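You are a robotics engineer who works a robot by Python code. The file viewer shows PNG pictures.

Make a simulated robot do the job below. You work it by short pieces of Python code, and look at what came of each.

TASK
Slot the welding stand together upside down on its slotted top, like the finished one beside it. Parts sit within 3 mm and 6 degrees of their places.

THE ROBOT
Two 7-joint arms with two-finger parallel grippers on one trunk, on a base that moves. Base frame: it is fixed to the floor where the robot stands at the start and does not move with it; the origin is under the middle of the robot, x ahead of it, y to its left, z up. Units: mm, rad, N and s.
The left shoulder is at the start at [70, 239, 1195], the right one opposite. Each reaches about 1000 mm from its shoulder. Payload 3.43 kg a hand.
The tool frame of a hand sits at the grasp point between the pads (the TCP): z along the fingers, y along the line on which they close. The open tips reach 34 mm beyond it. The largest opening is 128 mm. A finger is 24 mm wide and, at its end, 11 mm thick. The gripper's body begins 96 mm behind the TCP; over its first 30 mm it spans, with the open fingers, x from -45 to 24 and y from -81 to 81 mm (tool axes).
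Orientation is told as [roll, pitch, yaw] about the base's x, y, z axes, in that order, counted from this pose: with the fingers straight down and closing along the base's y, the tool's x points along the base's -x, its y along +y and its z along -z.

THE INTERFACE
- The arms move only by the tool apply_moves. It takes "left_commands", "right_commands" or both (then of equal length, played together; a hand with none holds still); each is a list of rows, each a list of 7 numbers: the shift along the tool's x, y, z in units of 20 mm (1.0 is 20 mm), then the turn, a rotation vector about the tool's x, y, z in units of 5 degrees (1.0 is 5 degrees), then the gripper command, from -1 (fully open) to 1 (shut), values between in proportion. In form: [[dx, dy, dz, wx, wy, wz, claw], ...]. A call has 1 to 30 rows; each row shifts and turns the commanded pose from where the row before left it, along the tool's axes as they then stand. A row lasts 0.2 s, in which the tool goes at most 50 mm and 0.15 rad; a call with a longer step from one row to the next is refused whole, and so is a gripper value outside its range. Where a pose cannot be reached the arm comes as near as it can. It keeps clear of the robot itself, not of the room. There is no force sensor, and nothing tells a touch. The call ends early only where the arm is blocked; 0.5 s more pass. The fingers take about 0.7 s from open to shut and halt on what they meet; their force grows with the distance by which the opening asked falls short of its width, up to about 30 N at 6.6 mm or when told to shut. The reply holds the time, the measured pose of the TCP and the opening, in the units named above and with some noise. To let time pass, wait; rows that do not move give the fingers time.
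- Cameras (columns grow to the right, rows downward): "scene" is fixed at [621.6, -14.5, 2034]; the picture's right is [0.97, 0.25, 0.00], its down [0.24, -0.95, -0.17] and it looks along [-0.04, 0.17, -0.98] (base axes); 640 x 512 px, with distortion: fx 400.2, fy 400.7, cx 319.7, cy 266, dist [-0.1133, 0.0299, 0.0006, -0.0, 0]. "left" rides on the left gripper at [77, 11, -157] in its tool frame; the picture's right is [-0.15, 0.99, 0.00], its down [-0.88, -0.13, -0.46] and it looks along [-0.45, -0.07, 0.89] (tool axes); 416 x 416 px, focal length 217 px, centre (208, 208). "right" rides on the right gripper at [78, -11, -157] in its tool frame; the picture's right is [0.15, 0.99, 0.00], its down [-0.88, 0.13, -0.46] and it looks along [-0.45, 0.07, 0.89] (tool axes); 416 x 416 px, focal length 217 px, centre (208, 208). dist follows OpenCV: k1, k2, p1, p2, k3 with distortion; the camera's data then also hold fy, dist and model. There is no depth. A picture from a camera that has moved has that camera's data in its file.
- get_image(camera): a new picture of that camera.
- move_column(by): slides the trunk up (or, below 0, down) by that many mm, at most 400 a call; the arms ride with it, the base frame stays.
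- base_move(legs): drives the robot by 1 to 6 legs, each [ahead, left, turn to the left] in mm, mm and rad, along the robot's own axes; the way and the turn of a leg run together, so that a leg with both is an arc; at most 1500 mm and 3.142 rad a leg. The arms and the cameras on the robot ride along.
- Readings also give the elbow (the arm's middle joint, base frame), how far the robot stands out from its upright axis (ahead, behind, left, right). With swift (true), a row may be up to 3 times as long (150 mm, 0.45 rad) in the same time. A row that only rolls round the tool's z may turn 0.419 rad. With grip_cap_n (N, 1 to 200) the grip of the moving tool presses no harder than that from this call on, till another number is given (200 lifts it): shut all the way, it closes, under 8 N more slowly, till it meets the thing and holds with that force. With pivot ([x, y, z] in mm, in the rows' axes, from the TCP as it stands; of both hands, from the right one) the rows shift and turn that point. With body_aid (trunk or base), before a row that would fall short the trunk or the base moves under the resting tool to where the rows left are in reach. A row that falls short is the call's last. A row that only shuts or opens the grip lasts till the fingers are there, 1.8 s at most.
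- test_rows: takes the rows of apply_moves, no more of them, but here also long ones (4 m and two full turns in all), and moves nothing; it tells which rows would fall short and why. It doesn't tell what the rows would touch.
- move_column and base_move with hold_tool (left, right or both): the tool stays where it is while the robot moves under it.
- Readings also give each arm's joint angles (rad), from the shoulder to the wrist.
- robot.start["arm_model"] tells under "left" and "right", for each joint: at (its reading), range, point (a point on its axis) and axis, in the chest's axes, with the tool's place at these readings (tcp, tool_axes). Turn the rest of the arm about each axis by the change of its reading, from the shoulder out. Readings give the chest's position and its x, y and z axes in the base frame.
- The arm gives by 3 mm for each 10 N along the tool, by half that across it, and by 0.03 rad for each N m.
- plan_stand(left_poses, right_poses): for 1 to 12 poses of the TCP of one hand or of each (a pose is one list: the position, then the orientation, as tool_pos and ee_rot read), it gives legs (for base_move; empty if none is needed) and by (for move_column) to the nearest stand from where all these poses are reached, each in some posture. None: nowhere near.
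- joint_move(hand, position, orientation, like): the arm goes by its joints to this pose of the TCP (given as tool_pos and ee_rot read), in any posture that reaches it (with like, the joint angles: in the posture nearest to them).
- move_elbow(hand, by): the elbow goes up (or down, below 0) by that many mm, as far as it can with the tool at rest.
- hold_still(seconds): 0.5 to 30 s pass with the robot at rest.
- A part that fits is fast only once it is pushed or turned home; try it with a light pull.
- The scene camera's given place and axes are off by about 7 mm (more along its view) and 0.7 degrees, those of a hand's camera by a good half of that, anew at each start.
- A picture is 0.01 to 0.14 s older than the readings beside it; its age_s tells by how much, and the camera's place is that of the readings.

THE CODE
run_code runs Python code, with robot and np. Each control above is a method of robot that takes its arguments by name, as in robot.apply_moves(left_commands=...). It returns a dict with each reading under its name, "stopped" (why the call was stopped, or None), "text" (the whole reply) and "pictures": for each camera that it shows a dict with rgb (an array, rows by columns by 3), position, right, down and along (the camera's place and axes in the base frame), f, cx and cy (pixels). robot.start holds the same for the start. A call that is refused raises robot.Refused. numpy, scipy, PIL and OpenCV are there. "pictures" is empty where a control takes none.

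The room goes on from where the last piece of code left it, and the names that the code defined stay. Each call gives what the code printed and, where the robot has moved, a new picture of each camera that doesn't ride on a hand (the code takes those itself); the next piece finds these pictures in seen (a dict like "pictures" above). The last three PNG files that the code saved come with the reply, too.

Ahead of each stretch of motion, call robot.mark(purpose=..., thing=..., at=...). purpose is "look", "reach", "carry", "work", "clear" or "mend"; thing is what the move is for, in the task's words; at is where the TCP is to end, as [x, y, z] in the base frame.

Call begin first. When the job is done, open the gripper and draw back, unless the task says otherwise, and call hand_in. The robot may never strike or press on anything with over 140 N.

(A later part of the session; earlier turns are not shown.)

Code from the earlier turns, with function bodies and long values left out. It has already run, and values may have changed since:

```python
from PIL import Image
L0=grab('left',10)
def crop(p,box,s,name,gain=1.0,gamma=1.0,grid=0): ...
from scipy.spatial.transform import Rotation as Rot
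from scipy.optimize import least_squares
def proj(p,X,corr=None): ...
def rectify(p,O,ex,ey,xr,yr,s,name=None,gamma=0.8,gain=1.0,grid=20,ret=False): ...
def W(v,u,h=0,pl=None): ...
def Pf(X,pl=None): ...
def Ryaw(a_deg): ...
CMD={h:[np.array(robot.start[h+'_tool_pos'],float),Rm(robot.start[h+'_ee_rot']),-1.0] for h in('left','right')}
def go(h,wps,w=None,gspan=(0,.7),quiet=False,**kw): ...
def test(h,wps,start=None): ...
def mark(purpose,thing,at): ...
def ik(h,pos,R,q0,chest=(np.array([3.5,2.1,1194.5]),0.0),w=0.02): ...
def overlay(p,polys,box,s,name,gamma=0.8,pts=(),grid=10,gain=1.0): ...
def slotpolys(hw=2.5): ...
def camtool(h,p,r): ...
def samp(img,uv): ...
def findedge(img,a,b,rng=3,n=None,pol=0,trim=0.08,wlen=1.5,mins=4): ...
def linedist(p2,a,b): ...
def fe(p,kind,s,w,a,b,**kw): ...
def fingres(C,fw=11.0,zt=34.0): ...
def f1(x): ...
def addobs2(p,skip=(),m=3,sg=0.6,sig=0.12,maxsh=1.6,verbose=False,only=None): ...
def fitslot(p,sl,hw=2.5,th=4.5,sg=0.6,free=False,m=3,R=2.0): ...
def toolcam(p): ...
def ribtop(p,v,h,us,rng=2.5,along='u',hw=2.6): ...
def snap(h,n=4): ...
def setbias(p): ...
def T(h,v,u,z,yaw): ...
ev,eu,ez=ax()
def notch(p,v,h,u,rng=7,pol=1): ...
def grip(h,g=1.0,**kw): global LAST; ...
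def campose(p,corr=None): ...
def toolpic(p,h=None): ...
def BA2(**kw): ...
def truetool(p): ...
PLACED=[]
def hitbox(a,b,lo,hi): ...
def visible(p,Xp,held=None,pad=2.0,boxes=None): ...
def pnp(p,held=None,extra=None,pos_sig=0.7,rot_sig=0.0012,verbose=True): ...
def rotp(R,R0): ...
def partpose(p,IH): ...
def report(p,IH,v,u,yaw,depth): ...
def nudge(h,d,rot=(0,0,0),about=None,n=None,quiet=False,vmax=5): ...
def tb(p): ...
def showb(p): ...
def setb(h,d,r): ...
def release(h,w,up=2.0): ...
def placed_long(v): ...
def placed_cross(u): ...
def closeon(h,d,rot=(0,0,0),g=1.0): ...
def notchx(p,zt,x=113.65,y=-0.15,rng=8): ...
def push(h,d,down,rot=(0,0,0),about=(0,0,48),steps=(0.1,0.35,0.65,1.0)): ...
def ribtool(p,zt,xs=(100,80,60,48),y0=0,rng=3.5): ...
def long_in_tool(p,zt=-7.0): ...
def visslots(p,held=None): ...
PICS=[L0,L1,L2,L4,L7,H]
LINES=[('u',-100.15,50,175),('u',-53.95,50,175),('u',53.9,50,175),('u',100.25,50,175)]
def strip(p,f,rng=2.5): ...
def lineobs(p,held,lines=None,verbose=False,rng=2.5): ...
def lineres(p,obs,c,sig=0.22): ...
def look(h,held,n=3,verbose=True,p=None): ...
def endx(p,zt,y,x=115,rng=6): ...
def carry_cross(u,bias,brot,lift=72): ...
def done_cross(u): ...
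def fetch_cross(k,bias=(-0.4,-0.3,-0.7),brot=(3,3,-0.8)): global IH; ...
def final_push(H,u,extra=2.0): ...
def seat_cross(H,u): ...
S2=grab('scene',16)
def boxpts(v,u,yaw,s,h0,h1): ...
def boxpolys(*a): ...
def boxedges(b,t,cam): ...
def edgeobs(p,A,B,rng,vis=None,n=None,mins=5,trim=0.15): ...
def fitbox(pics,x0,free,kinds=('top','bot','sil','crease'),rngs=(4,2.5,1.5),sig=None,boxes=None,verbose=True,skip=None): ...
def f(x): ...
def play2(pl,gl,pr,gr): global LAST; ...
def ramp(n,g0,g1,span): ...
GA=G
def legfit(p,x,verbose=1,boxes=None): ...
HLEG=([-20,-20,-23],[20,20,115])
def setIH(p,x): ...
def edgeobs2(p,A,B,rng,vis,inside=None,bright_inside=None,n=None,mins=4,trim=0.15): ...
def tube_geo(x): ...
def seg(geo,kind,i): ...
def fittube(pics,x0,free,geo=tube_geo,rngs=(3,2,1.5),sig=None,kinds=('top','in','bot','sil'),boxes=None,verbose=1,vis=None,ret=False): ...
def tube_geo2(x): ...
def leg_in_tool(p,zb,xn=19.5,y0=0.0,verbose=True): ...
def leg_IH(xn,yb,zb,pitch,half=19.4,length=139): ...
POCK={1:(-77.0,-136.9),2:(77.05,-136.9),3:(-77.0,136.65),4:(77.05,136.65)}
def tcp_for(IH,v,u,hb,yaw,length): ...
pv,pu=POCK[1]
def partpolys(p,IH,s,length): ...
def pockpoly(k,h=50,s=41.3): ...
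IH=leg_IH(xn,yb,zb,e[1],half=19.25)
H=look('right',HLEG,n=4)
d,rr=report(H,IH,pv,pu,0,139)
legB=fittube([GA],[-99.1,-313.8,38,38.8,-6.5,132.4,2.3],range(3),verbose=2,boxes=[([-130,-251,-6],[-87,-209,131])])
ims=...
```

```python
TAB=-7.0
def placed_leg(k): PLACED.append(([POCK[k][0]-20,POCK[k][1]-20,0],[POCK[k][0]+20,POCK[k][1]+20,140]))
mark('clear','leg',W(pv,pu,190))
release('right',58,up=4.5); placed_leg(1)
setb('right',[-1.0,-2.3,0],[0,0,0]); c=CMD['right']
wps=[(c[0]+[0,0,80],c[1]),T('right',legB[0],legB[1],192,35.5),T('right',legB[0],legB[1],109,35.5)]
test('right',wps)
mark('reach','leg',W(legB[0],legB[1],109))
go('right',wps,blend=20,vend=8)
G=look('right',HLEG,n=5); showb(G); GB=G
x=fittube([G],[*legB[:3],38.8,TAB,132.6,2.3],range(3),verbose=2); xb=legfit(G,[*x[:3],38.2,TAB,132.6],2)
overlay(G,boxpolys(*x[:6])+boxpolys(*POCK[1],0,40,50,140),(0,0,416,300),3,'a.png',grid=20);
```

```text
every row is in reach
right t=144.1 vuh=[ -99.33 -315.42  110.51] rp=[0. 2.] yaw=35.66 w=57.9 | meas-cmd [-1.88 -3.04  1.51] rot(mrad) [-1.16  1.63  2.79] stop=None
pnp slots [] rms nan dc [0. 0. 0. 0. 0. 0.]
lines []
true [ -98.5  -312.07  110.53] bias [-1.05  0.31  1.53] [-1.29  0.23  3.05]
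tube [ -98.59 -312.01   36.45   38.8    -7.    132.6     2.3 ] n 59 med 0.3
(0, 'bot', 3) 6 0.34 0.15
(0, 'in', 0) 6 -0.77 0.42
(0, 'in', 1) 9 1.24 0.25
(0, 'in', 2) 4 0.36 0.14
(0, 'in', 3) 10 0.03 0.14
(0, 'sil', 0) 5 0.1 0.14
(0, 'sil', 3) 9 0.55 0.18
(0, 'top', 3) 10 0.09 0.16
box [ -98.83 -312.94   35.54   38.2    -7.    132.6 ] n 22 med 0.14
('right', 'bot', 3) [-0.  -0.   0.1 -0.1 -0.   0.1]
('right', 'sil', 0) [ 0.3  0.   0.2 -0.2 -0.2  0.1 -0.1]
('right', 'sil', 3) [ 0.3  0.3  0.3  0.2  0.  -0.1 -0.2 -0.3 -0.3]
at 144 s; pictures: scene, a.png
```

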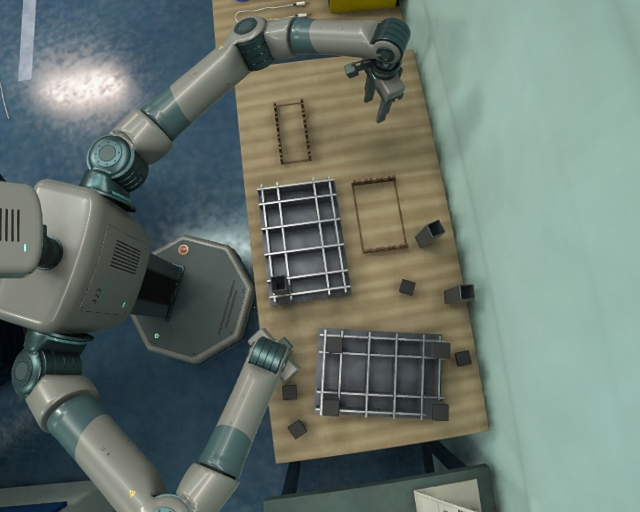

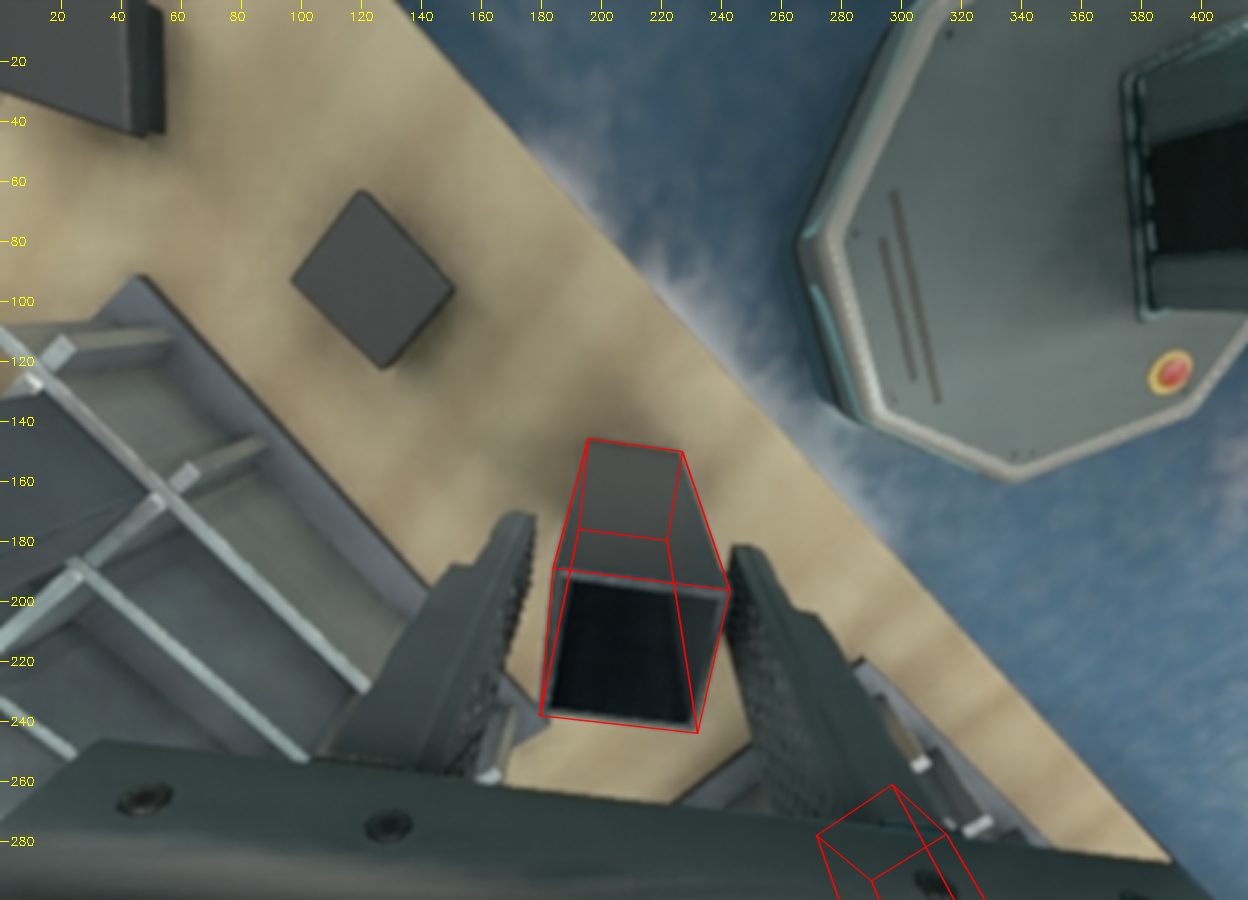

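```python
grip('right')
G2=snap('right',5); t3,R3=truetool(G2); showb(G2)
zt_=np.mean([Pf(t3)[2],Pf(truetool(G)[0])[2],Pf(G2['tool'][0])[2]-0.8]); zb=zt_-TAB; print(zb)
xn,yb,wd=leg_in_tool(G2,zb); print(xn,yb,wd)
ee=np.mean([Rot.from_matrix(Ryaw(35.5).T@R).as_rotvec() for R in (R3,truetool(G)[1],G2['tool'][1])],0)*1000; print(ee)
IH=leg_IH(xn,yb,zb,ee[1],half=19.25,length=140); print(IH[0])
pv,pu=POCK[2]; tp,Rp=tcp_for(IH,pv,pu,54,0,140); print(tp)
setb('right',[-0.8,-1.7,0.9],[0,1,0]); c=CMD['right']
wps=[(c[0]+[0,0,78],c[1]),T('right',tp[0],tp[1],tp[2]+17,Rp),T('right',*tp,Rp)]
r=test('right',wps)
if 'short' not in r['text']:
    mark('carry','leg',W(pv,pu,117))
    go('right',wps,blend=12,vend=5,acc=10,vmax=32)
    H=look('right',HLEG,n=5); showb(H); d,rr=report(H,IH,pv,pu,0,140)
    overlay(H,partpolys(H,IH,40,140)+[pockpoly(2)]+boxpolys(*POCK[1],0,40,50,140),(0,0,416,300),3,'a.png',grid=20);
```

```text
right t=145.3 vuh=[ -99.48 -315.25  110.71] rp=[0. 2.] yaw=35.66 w=39.8 | meas-cmd [-2.03 -2.87  1.71] rot(mrad) [-1.16  1.63  2.79] stop=None
true [ -98.64 -311.94  110.83] bias [-1.19  0.44  1.83] [-0.5   1.    3.25]
117.4254694170835
  side -1 [-19.33 -19.46 -19.46 -19.32 -19.25 -19.18 -19.1  -19.18]
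  side 1 [18.53 18.72 18.75 18.74 18.77 18.75 18.77 18.83]
  bottom [19.81 19.7  19.68 19.65 19.68 19.73 19.7  19.7  19.53] slope mrad -4.4
19.696960983011365 -0.26938062464637724 38.03572880325536
[ 0.25  1.35 -3.03]
[  0.64  -0.27 -22.57]
[  77.65 -136.63  171.42]
every row is in reach
right t=148.9 vuh=[  77.57 -137.17  171.11] rp=[-3.  5.] yaw=0.25 w=39.8 | meas-cmd [-0.88 -2.24  0.59] rot(mrad) [-3.01  4.65  4.39] stop=None
pnp slots [] rms 0.55 dc [-0.44 -0.2   0.92 -1.83 -0.82  1.14]
lines [('u', -53.95, 6, -53.63), ('u', 53.9, 9, 53.88), ('u', 100.25, 7, 99.94), ('v', -113.6, 5, -113.76), ('v', -37.9, 9, -37.6), ('v', -160.04, 5, -160.33), ('v', 113.2, 1, 113.15), ('v', 37.85, 8, 38.09)]
true [  77.23 -137.37  170.72] bias [-1.23 -2.44  0.2 ] [-3.99  2.67  3.52]
part bottom off [-0.62 -1.21 53.3 ] top [  76.66 -137.55  193.3 ] rot mrad [-3.99  1.67  3.52]
at 149 s; pictures: scene, a.png
```

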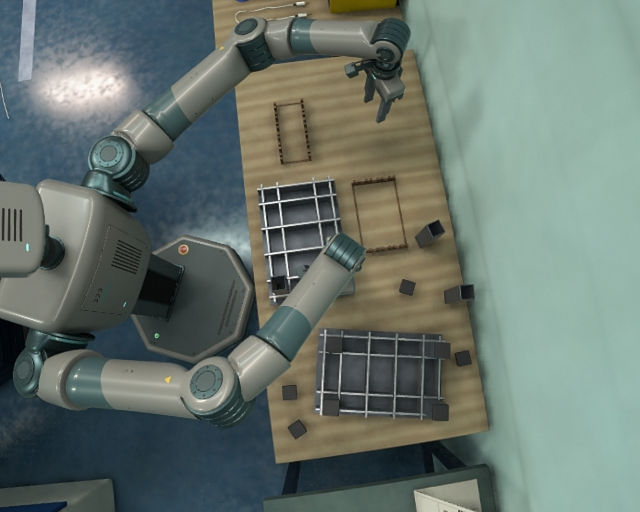

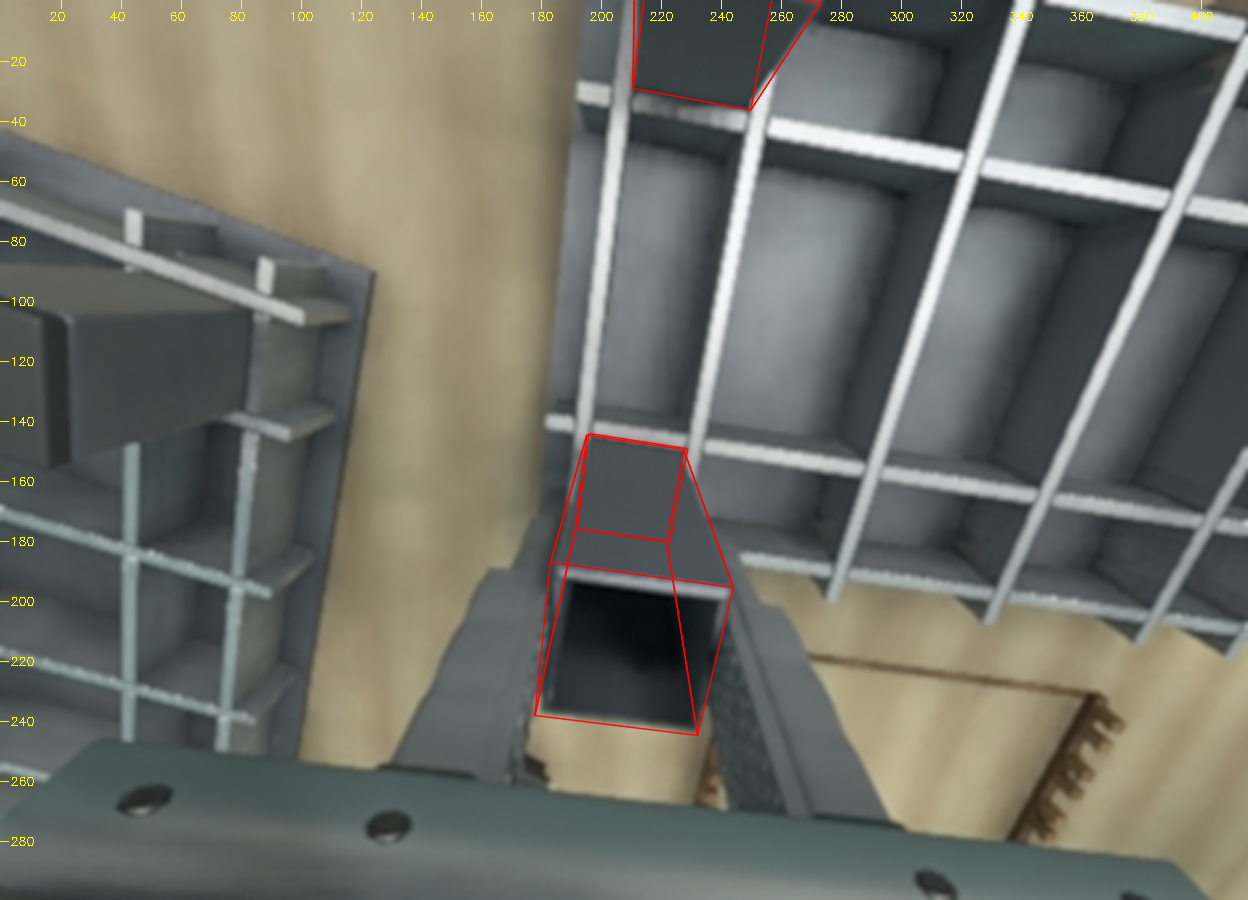

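```python
LINES[:]=[('u',-100.1,50,175),('u',-53.88,50,175),('u',53.82,50,175),('u',100.1,50,175),('v',-113.75,49.8,115),('v',-37.75,49.8,115),('v',-160.15,49.8,115),('v',113.25,49.8,115),('v',160.02,49.8,115),('v',37.95,49.8,115)]
POCK={1:(-77.0,-136.95),2:(76.96,-136.95),3:(-77.0,136.63),4:(76.96,136.63)}; pv,pu=POCK[2]
look('right',HLEG,p=H); d,rr=report(H,IH,pv,pu,0,140)
mark('work','leg',W(pv,pu,117))
nudge('right',[-d[0]*.8,-d[1]*.8,-(d[2]-52.0)],rot=-rr*[0.5,0.5,0.8],about=[0,0,117])
H=look('right',HLEG,n=5); showb(H); d,rr=report(H,IH,pv,pu,0,140)
if max(abs(d[0]),abs(d[1]))<0.6:
    push('right',-d*0.7,d[2]-44.5,steps=(0.2,0.55,1.0))
    H=look('right',HLEG,n=4); showb(H); d,rr=report(H,IH,pv,pu,0,140)
overlay(H,[],(150,110,280,260),7,'a.png',grid=10);
```

```text
pnp slots [] rms 0.46 dc [-0.5  -0.2   0.82 -1.77 -0.71  1.15]
lines [('u', -53.88, 6, -53.71), ('u', 53.82, 9, 53.83), ('u', 100.1, 8, 99.91), ('v', -113.75, 5, -113.79), ('v', -37.75, 9, -37.6), ('v', -160.15, 5, -160.38), ('v', 113.25, 1, 113.21), ('v', 37.95, 8, 38.12)]
part bottom off [-0.59 -1.2  53.38] top [  76.61 -137.61  193.38] rot mrad [-3.9   1.75  3.56]
right t=149.6 vuh=[  77.74 -135.95  170.31] rp=[ 1. -2.] yaw=-0.32 w=39.8 | meas-cmd [-1.08 -1.75  1.17] rot(mrad) [-0.96 -1.47 -2.77] stop=None
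pnp slots [] rms 0.47 dc [-1.09 -1.23  0.2  -1.45 -0.67 -0.63]
lines [('u', -53.88, 6, -53.66), ('u', 53.82, 7, 53.87), ('u', 100.1, 8, 99.86), ('v', -113.75, 5, -113.77), ('v', -37.75, 9, -37.6), ('v', -160.15, 5, -160.34), ('v', 37.95, 8, 38.07)]
true [  77.94 -136.22  169.18] bias [-0.89 -2.02  0.04] [ 0.23 -1.92 -2.28]
part bottom off [ 0.82  0.72 51.75] top [  77.24 -136.53  191.75] rot mrad [ 2.18 -3.79 -5.13]
at 150 s; pictures: scene, a.png
```

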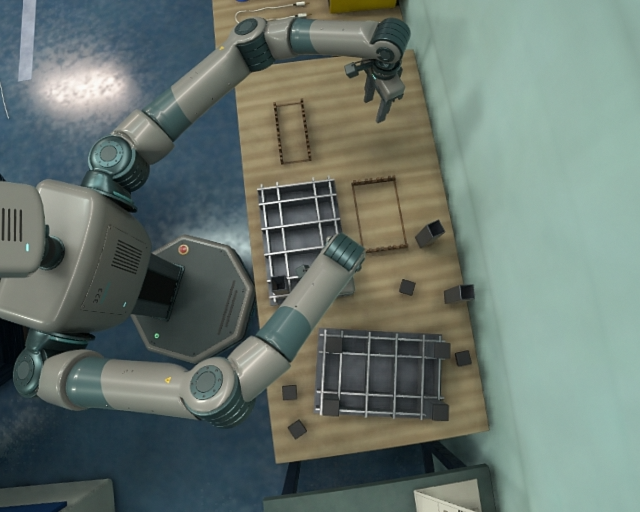

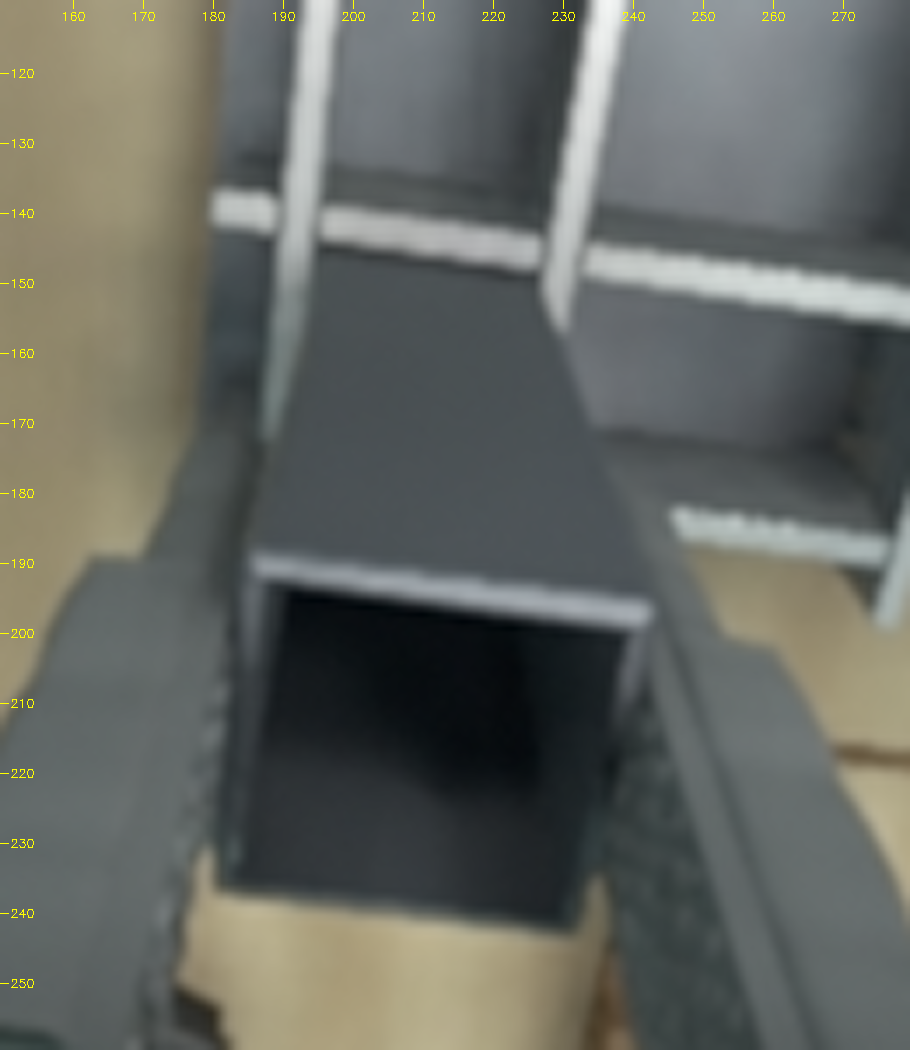

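```python
nudge('right',[-d[0]*.65,-d[1]*.65,-0.6])
H=look('right',HLEG,n=5); showb(H); d,rr=report(H,IH,pv,pu,0,140)
if max(abs(d[0]),abs(d[1]))<0.65:
    push('right',-d*0.5,d[2]-44.5,steps=(0.2,0.55,1.0))
    H=look('right',HLEG,n=4); showb(H); d,rr=report(H,IH,pv,pu,0,140)
overlay(H,[],(150,110,280,260),7,'a.png',grid=10);
```

```text
right t=150.5 vuh=[  78.12 -135.02  168.61] rp=[ 2. -2.] yaw=-0.21 w=39.8 | meas-cmd [-0.17 -0.36  0.07] rot(mrad) [ 0.04 -1.48 -0.77] stop=None
pnp slots [] rms 0.43 dc [-1.4  -1.37  0.62 -1.39 -0.81 -0.17]
lines [('u', -53.88, 6, -53.74), ('u', 53.82, 9, 53.88), ('u', 100.1, 8, 99.93), ('v', -113.75, 5, -113.77), ('v', -37.75, 9, -37.54), ('v', -160.15, 5, -160.37), ('v', 113.25, 2, 113.17), ('v', 37.95, 8, 38.16)]
true [  78.06 -136.13  168.57] bias [-0.23 -1.46  0.03] [-0.19 -1.12 -1.29]
part bottom off [ 0.85  0.76 51.15] top [  77.39 -136.43  191.15] rot mrad [ 1.76 -2.99 -4.13]
at 150 s; pictures: scene, a.png
```

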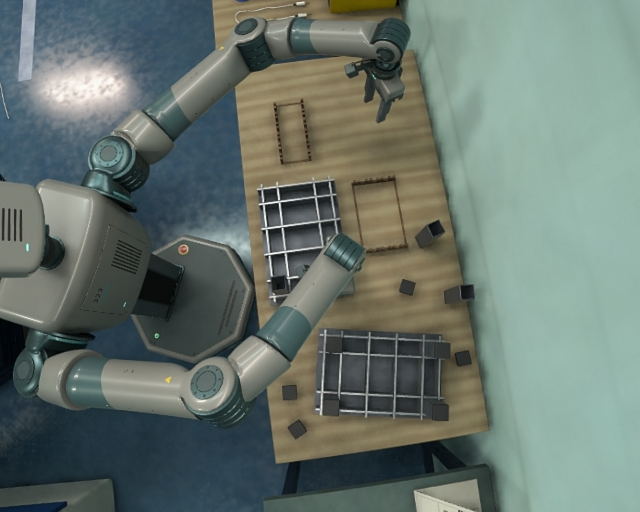

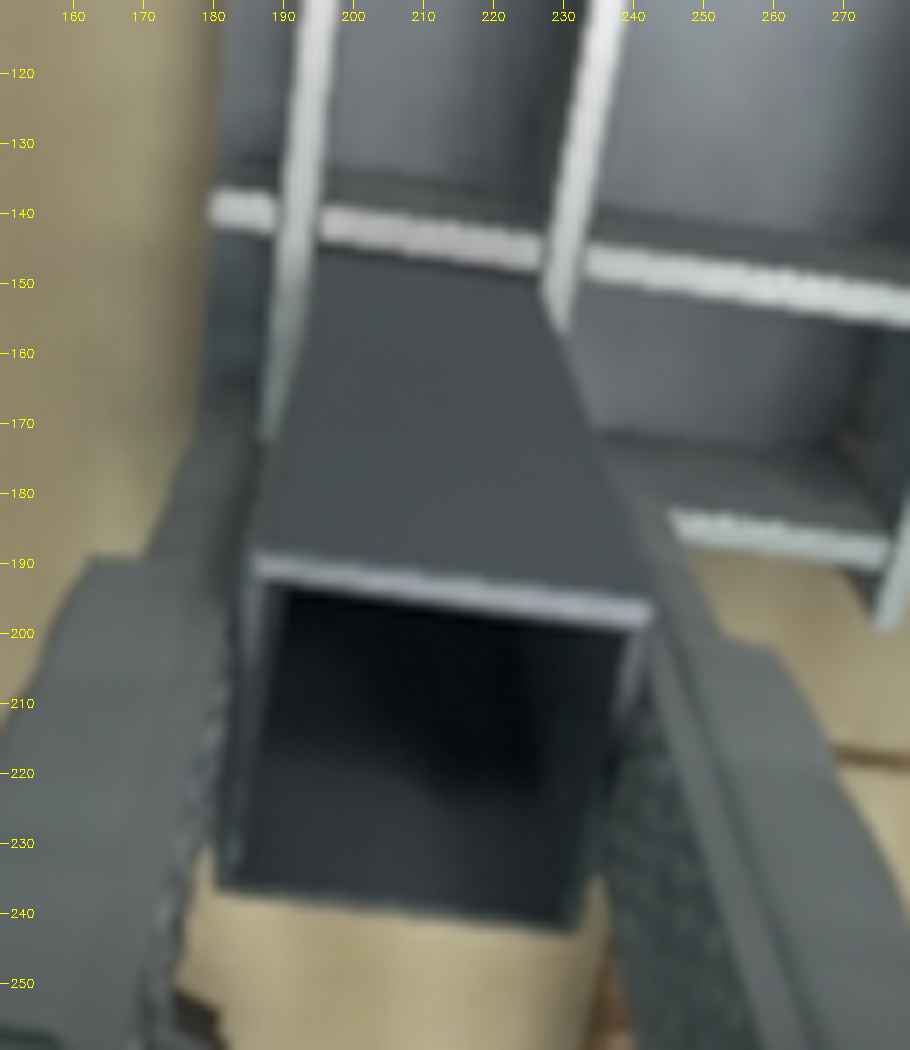

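```python
nudge('right',[-0.65,-0.6,0])
H=look('right',HLEG,n=5); showb(H); d,rr=report(H,IH,pv,pu,0,140)
if max(abs(d[0]),abs(d[1]))<0.65:
    push('right',-d*0.5,d[2]-44.5,steps=(0.2,0.55,1.0))
    H=look('right',HLEG,n=4); showb(H); d,rr=report(H,IH,pv,pu,0,140)
overlay(H,[],(150,110,280,260),7,'a.png',grid=10);
```

```text
right t=151.0 vuh=[  76.33 -137.32  169.31] rp=[ 2. -2.] yaw=-0.21 w=39.8 | meas-cmd [-1.32 -2.05  0.77] rot(mrad) [ 0.04 -1.48 -0.77] stop=None
pnp slots [] rms 0.44 dc [-1.21 -1.16  0.81 -0.66 -0.79 -0.91]
lines [('u', -53.88, 6, -53.7), ('u', 53.82, 7, 53.85), ('u', 100.1, 8, 99.91), ('v', -113.75, 5, -113.79), ('v', -37.75, 9, -37.59), ('v', -160.15, 5, -160.36), ('v', 113.25, 2, 113.2), ('v', 37.95, 8, 38.16)]
true [  77.43 -137.5   168.69] bias [-0.21 -2.24  0.15] [ 0.97 -2.06 -1.85]
part bottom off [ 0.33 -0.48 51.27] top [  76.74 -137.84  191.26] rot mrad [ 2.92 -3.93 -4.7 ]
right t=151.9 vuh=[  77.6  -135.24  162.51] rp=[2. 0.] yaw=-0.21 w=39.8 | meas-cmd [ 0.12 -0.22  0.74] rot(mrad) [ 0.05  0.52 -0.77] stop=None
pnp slots [] rms 0.45 dc [-2.19 -1.1   0.51 -1.57 -1.29  0.67]
lines [('u', -53.88, 6, -53.75), ('u', 53.82, 7, 53.87), ('u', 100.1, 8, 99.93), ('v', -113.75, 5, -113.74), ('v', -37.75, 9, -37.56), ('v', -160.15, 5, -160.33), ('v', 113.25, 2, 113.16), ('v', 37.95, 8, 38.14)]
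true [  76.73 -137.36  162.5 ] bias [-0.75 -2.33  0.72] [ 1.47 -0.91 -1.15]
part bottom off [-0.51 -0.27 45.07] top [  76.06 -137.7   185.07] rot mrad [ 3.42 -2.78 -3.99]
at 152 s; pictures: scene, a.png
```

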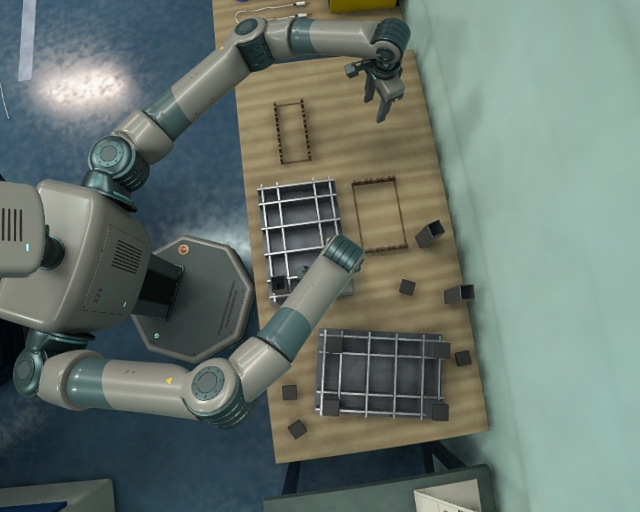

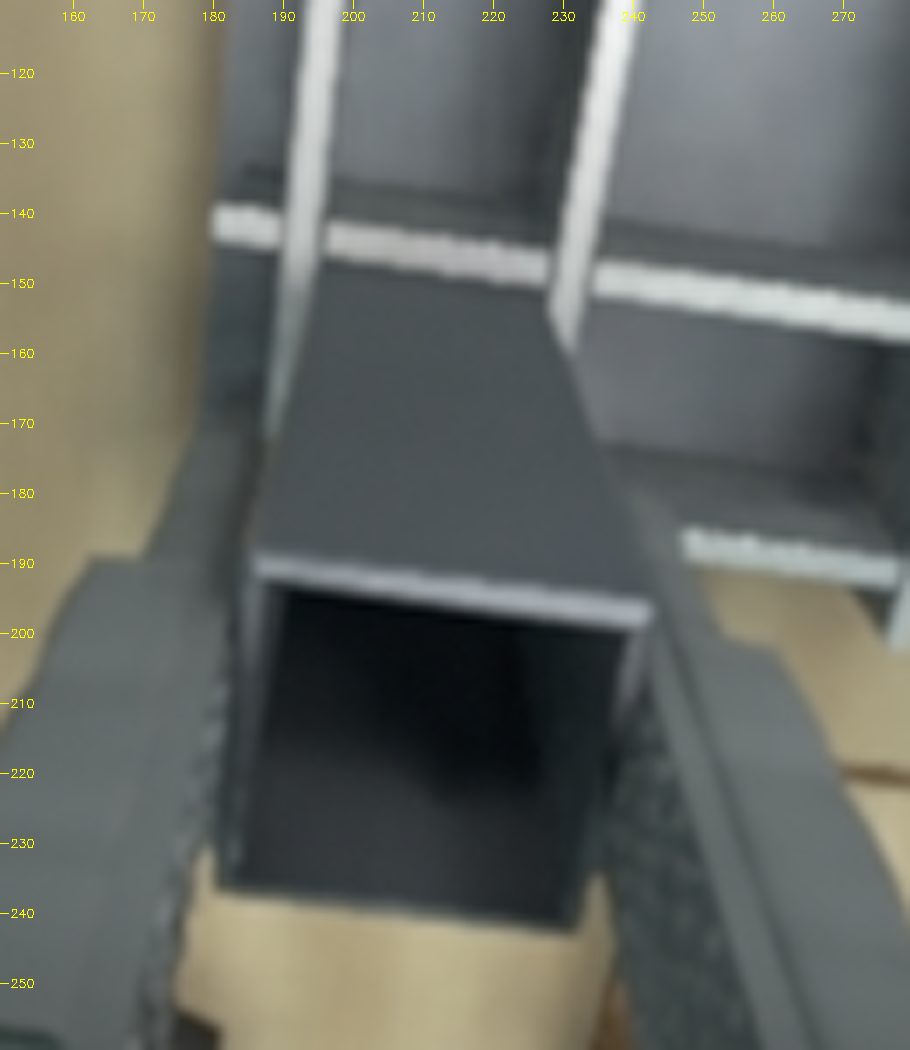

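```python
Hhov=H
push('right',[0.3,0.2],d[2]+1.8,steps=(0.1,0.28,0.48,0.68,0.84,0.94,1.0))
H=look('right',HLEG,n=5); showb(H); d,rr=report(H,IH,pv,pu,0,140); HB=H
x2=fittube([H],[pv,pu,0,38.8,0,141,2.3],[0,1,2,5],kinds=('top','in'),verbose=1)
crop(H,(0,0,416,290),3,'a.png',grid=20,gamma=.7)
a=crop(GB,(0,0,170,135),7,None,grid=10,gamma=.6); b=crop(Hhov,(0,70,100,205),7,None,grid=10,gamma=.6)
Image.fromarray(np.hstack([a,b])).save('b.png')
```

```text
right t=153.5 vuh=[  76.5  -135.55  119.21] rp=[ 2. -2.] yaw=-0.21 w=39.8 | meas-cmd [-1.28 -0.73  4.31] rot(mrad) [ 0.04 -1.48 -0.77] stop=None
pnp slots [] rms 0.46 dc [-2.1  -1.2   0.29 -0.92 -1.2   0.56]
lines [('u', -53.88, 5, -53.7), ('u', 53.82, 7, 53.92), ('u', 100.1, 6, 99.82), ('v', -113.75, 5, -113.72), ('v', -37.75, 8, -37.55), ('v', -160.15, 5, -160.34), ('v', 37.95, 5, 38.02)]
true [  77.08 -136.41  118.21] bias [-0.7  -1.59  3.3 ] [-1.6  -0.79 -1.41]
part bottom off [-0.17  0.31  0.79] top [  76.42 -136.69  140.78] rot mrad [ 0.35 -2.66 -4.25]
tube [  73.96 -137.27    0.04   38.8     0.    146.84    2.3 ] n 35 med 0.09
at 154 s; pictures: scene, a.png, b.png
```

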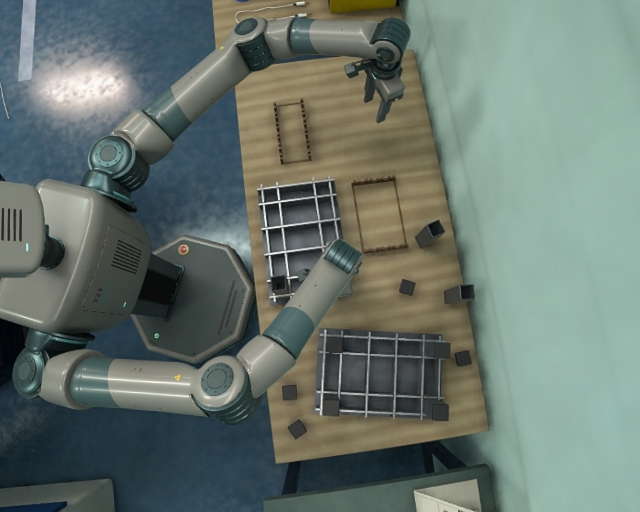

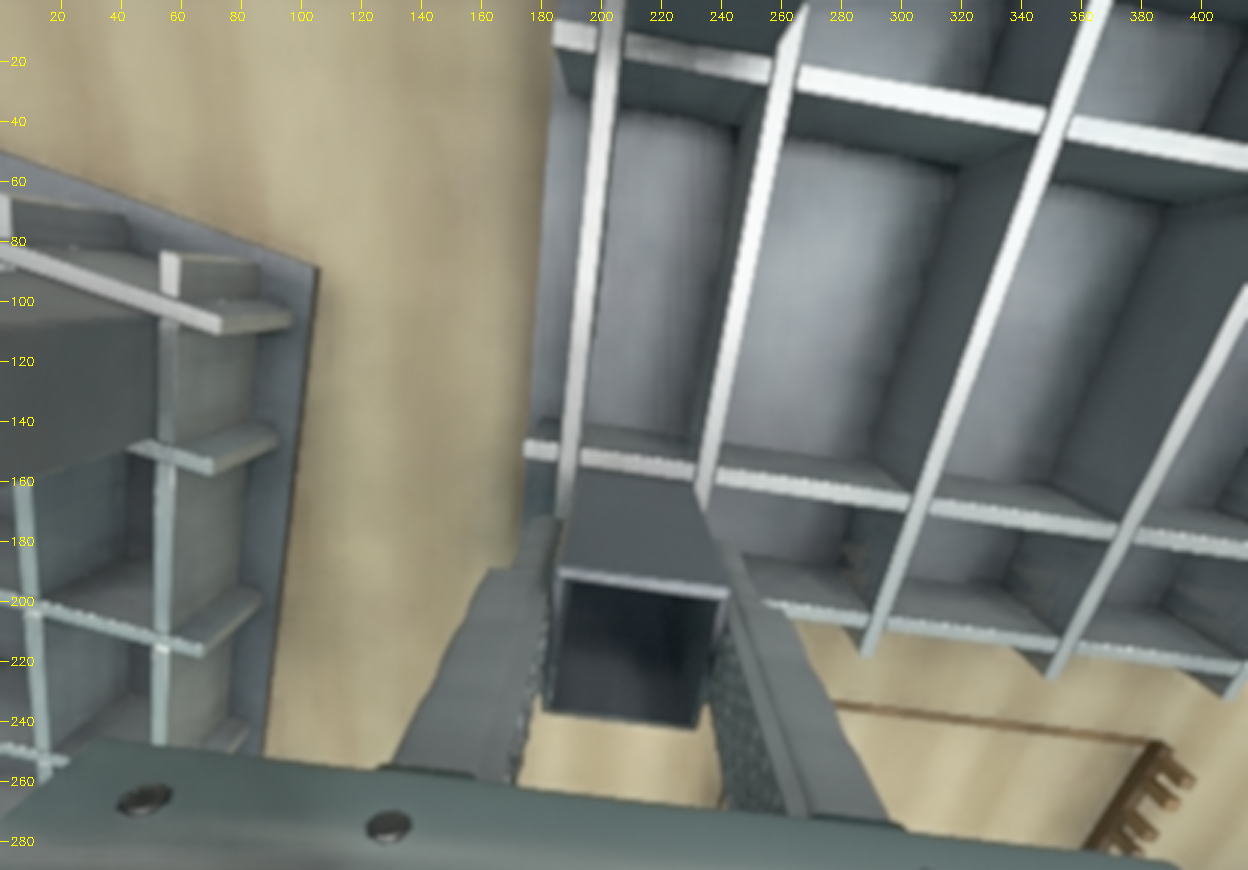

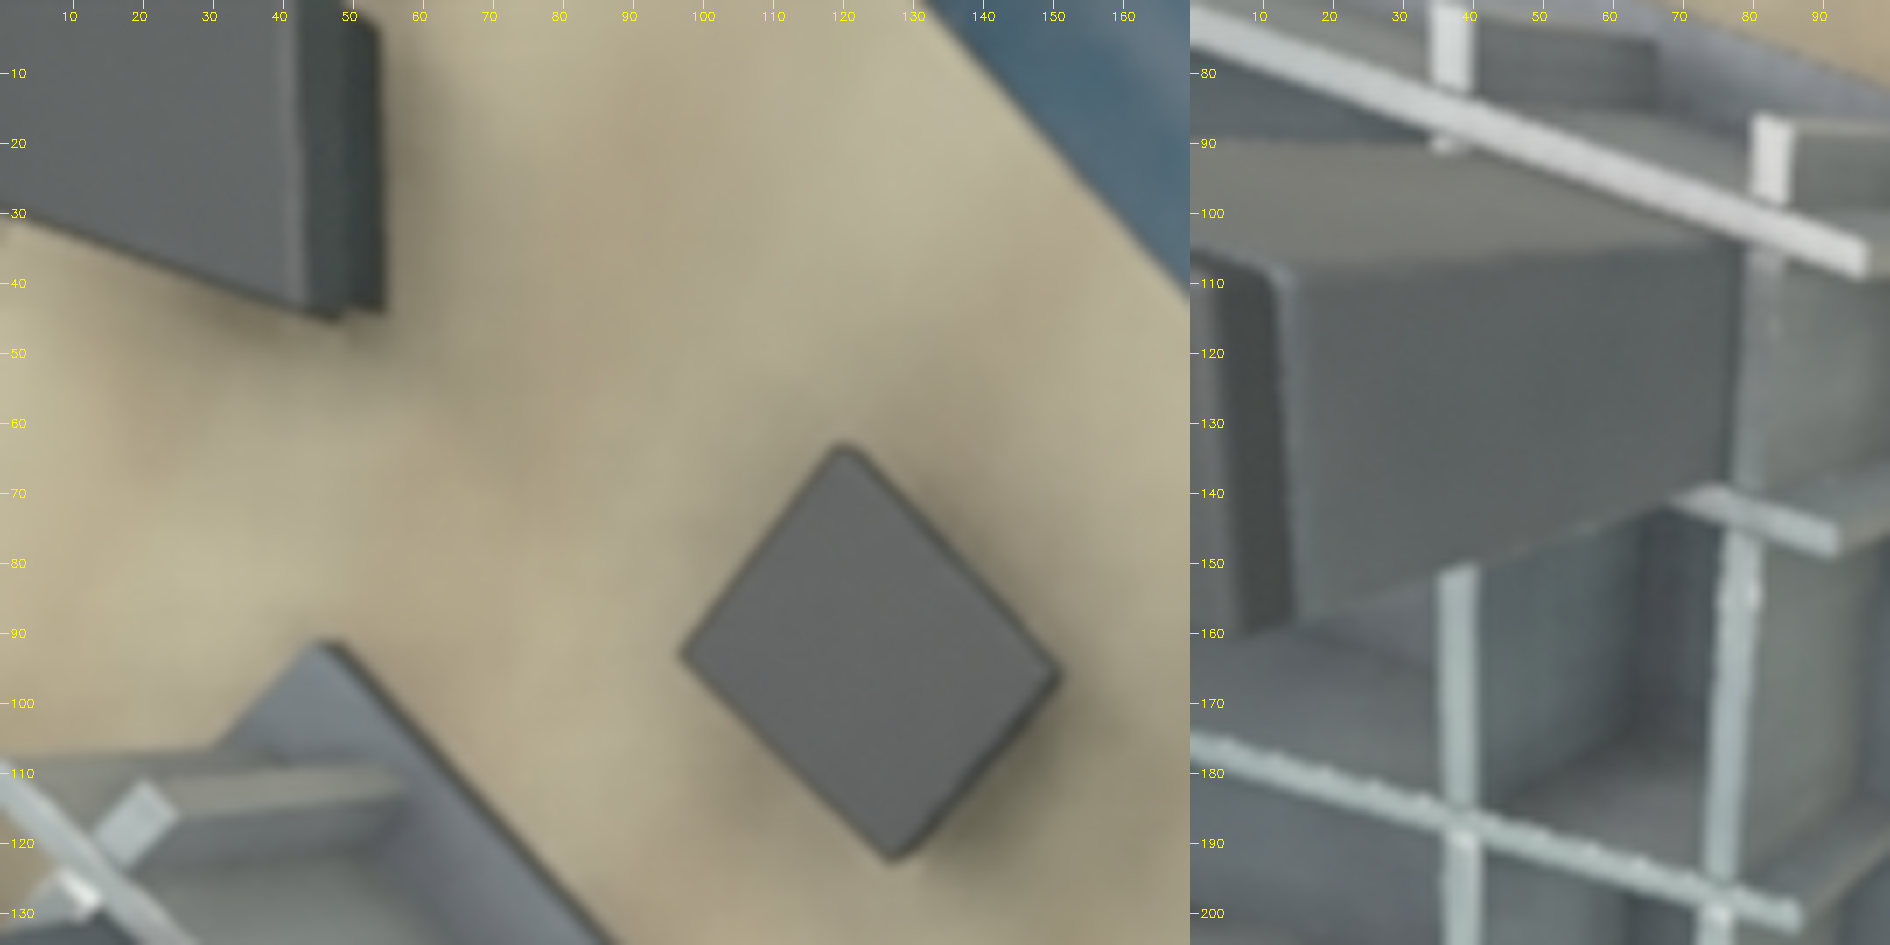

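```python
def footpts(x): # v,u,yaw,cap side,top,cap bottom,plug side
    cb,ct=boxpts(x[0],x[1],x[2],x[3],x[5],x[4]); pb,pt=boxpts(x[0],x[1],x[2],x[6],TAB,x[5]); return ct,cb,pb,pt
# corner order: 0 (v-,u-),1 (v+,u-),2 (v+,u+),3 (v-,u+)
pk=[(GA,0,0,(16.3,148.3)),(GA,0,3,(52.2,152.8)),(GA,0,2,(57.5,184.5)),(GA,0,1,(23.8,180.2)),(GA,1,2,(61,182.3)),(GA,2,3,(61.6,150.8)),(GA,2,2,(65.6,176.2)),(GA,2,0,(30.5,147))]
Sx=rectify
def f(x):
    g=footpts(x); r=[proj(p,g[k][i])-uv for p,k,i,uv in pk]
    sc=(proj(S2,W(x[0],x[1],x[4]))-proj(S2,W(-92.8,-429.5,20)))*1.5
    return np.r_[np.concatenate(r),sc,(x[3]-39.7)/0.5]
r=least_squares(f,[-93,-430,-4,40,18,12,33]); fE=r.x; print(fE,r.fun.round(1))
def footpolys(x):
    ct,cb,pb,pt=footpts(x); return [ct,cb,pb]
def capfit(p,x,free=(0,1,2),verbose=1,rngs=(4,2.5,1.5)):
    return fitbox([p],[x[0],x[1],x[2],x[3],x[5],x[4]],free,kinds=('top','bot','sil'),rngs=rngs,verbose=verbose,skip=lambda p,k,i,f:(k=='top' and f>0.03) or k=='sil',boxes=[])
# scene fits
FEET={}
for nm,g in (('E',(-92.8,-429.5,-4)),('F',(-84.5,-531.5,27)),('G',(281.5,-182.5,-23)),('H',(408,-405,2.5))):
    y=capfit(S2,[*g,39.5,fE[4],fE[5],fE[6]],rngs=(1.2,1.2)); FEET[nm]=np.array([*y[:3],*fE[3:]])
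LEGS={}
for nm,g in (('C',(360,-44,19.5)),('D',(413,-225.5,-4.5))):
    LEGS[nm]=fitbox([S2],[*g,39.5,TAB,133],(0,1,2),kinds=('top','bot','sil'),rngs=(1.2,1.2),skip=lambda p,k,i,f:(k=='top'))
a=overlay(GA,footpolys(fE),(0,130,90,200),10,None,grid=10,gamma=.7)
b=overlay(GB,footpolys(FEET['E'])+footpolys(FEET['F']),(0,0,170,140),5,None,grid=10,gamma=.7)
Image.fromarray(np.hstack([a,b])).save('a.png')
overlay(S2,footpolys(FEET['G'])[:1]+footpolys(FEET['H'])[:1]+boxpolys(*LEGS['C'])+boxpolys(*LEGS['D']),(390,205,485,375),8,'b.png',gamma=.7);
```

```text
[ -92.93 -432.1    -2.71   39.39   13.29    6.45   34.67] [-0.5 -0.7 -0.2 -0.2  0.4  0.3  0.4  0.2  0.3  0.5 -0.6 -0.4 -0.2  1.   1.1 -0.7  0.4  0.9 -0.6]
box [ -93.3  -430.97   -3.7    39.5     6.45   13.29] n 8 med 0.17
box [ -85.04 -533.49   26.89   39.5     6.45   13.29] n 8 med 0.2
box [ 283.19 -181.92  -25.14   39.5     6.45   13.29] n 8 med 0.11
box [ 410.23 -406.59    2.82   39.5     6.45   13.29] n 8 med 0.21
box [359.64 -46.06  18.3   39.5   -7.   133.  ] n 8 med 0.05
box [ 411.66 -226.71   -5.68   39.5    -7.    133.  ] n 6 med 0.03
at 154 s; pictures: a.png, b.png
```

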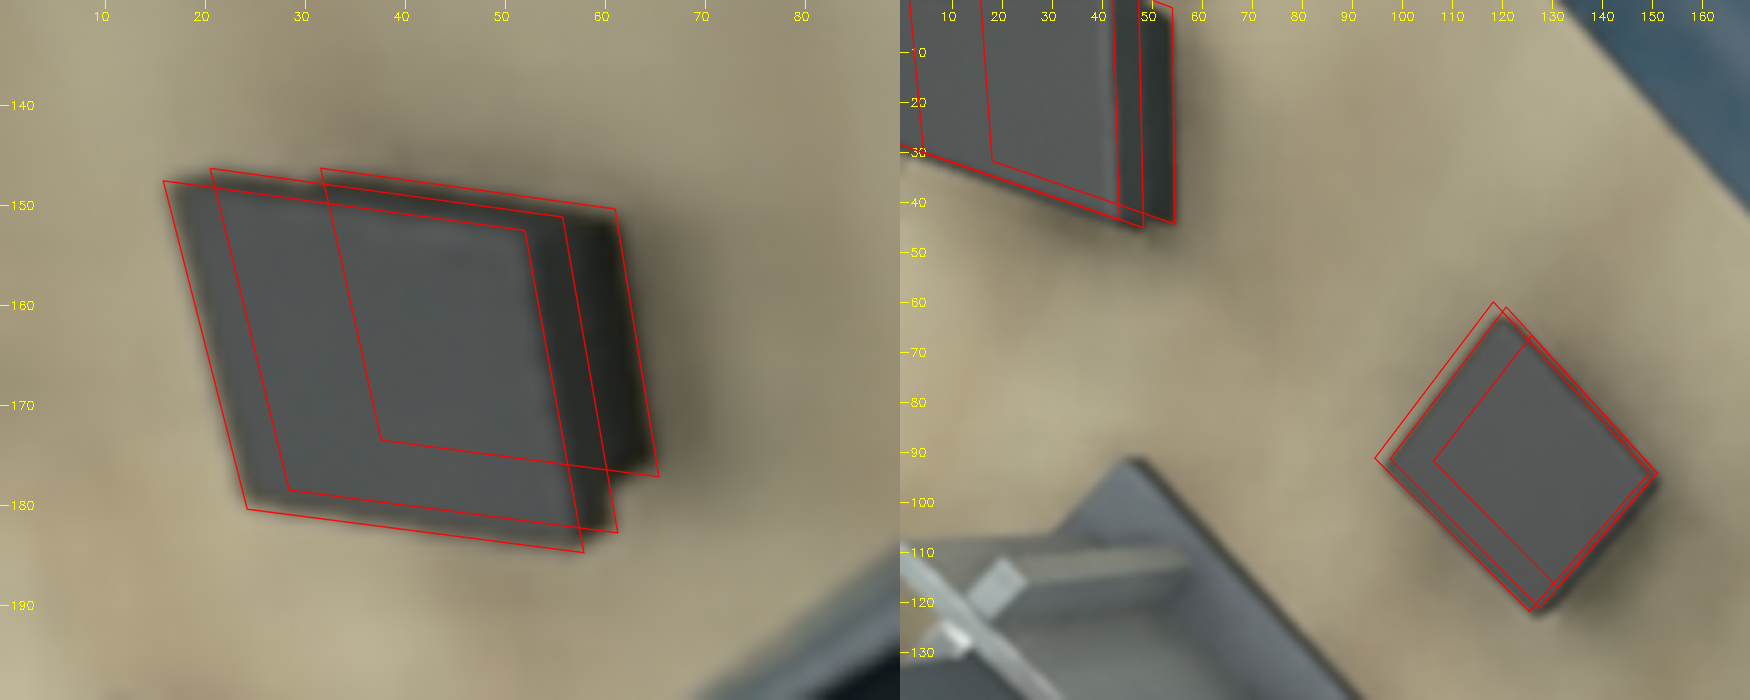

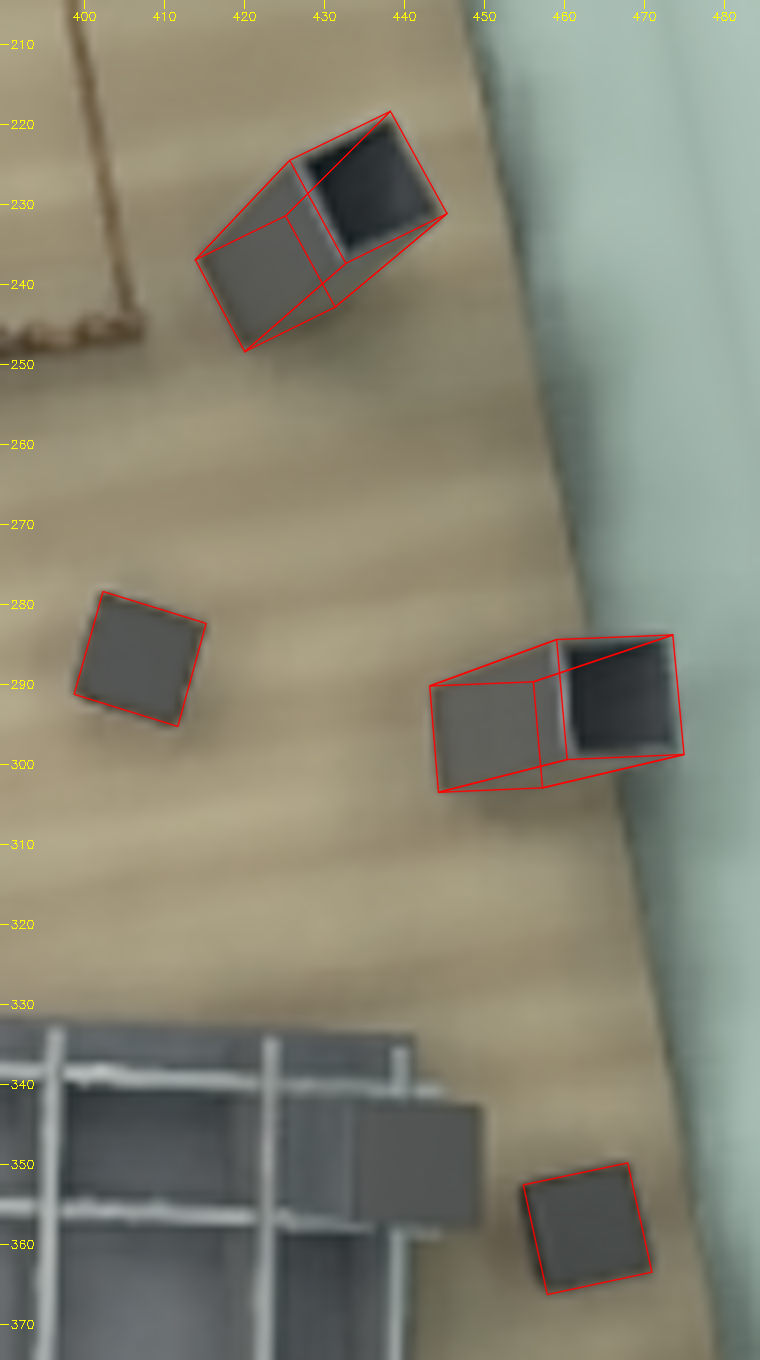

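```python
mark('clear','leg',W(pv,pu,200))
release('right',58,up=3.0); placed_leg(2)
fE=FEET['E'].copy(); fE[:3]=[-93.0,-431.3,-3.3]
setb('right',[-1.1,-1.8,0.3],[0,1,0]); c=CMD['right']
wps=[(c[0]+[0,0,84],c[1]),T('right',fE[0],fE[1],200,fE[2]),T('right',fE[0],fE[1],40.5,fE[2])]
r=test('right',wps)
mark('reach','foot',W(fE[0],fE[1],40.5))
go('right',wps,blend=30,vend=8)
G=snap('right',5); showb(G); GE=G
x=capfit(G,fE,verbose=2)
overlay(G,footpolys([*x[:3],*fE[3:]])+footpolys(FEET['F']),(0,0,416,300),3,'a.png',grid=20);
overlay(G,footpolys([*x[:3],*fE[3:]]),(160,130,270,230),10,'b.png',grid=10,gamma=.7);
```

```text
every row is in reach
right t=159.0 vuh=[ -91.35 -429.77   41.71] rp=[ 0. -4.] yaw=-3.30 w=58.2 | meas-cmd [ 0.55 -0.27  1.51] rot(mrad) [-0.23 -2.99 -0.02] stop=None
true [ -92.82 -428.71   42.33] bias [-0.92  0.79  2.13] [ 0.67 -1.73  1.42]
box [ -93.96 -428.21   -5.23   39.39    6.45   13.29] n 23 med 0.33
('right', 'bot', 3) [-0.   0.6  0.5  0.3  0.2  0.  -0.2 -0.3]
('right', 'top', 0) [ 0.1 -0.1 -0.5  1.   0.6]
('right', 'top', 1) [1.4 1.4 1.2 0.9]
('right', 'top', 2) [ 0.  -0.1  0.   0.6  0.3 -0.3]
at 159 s; pictures: scene, a.png, b.png
```

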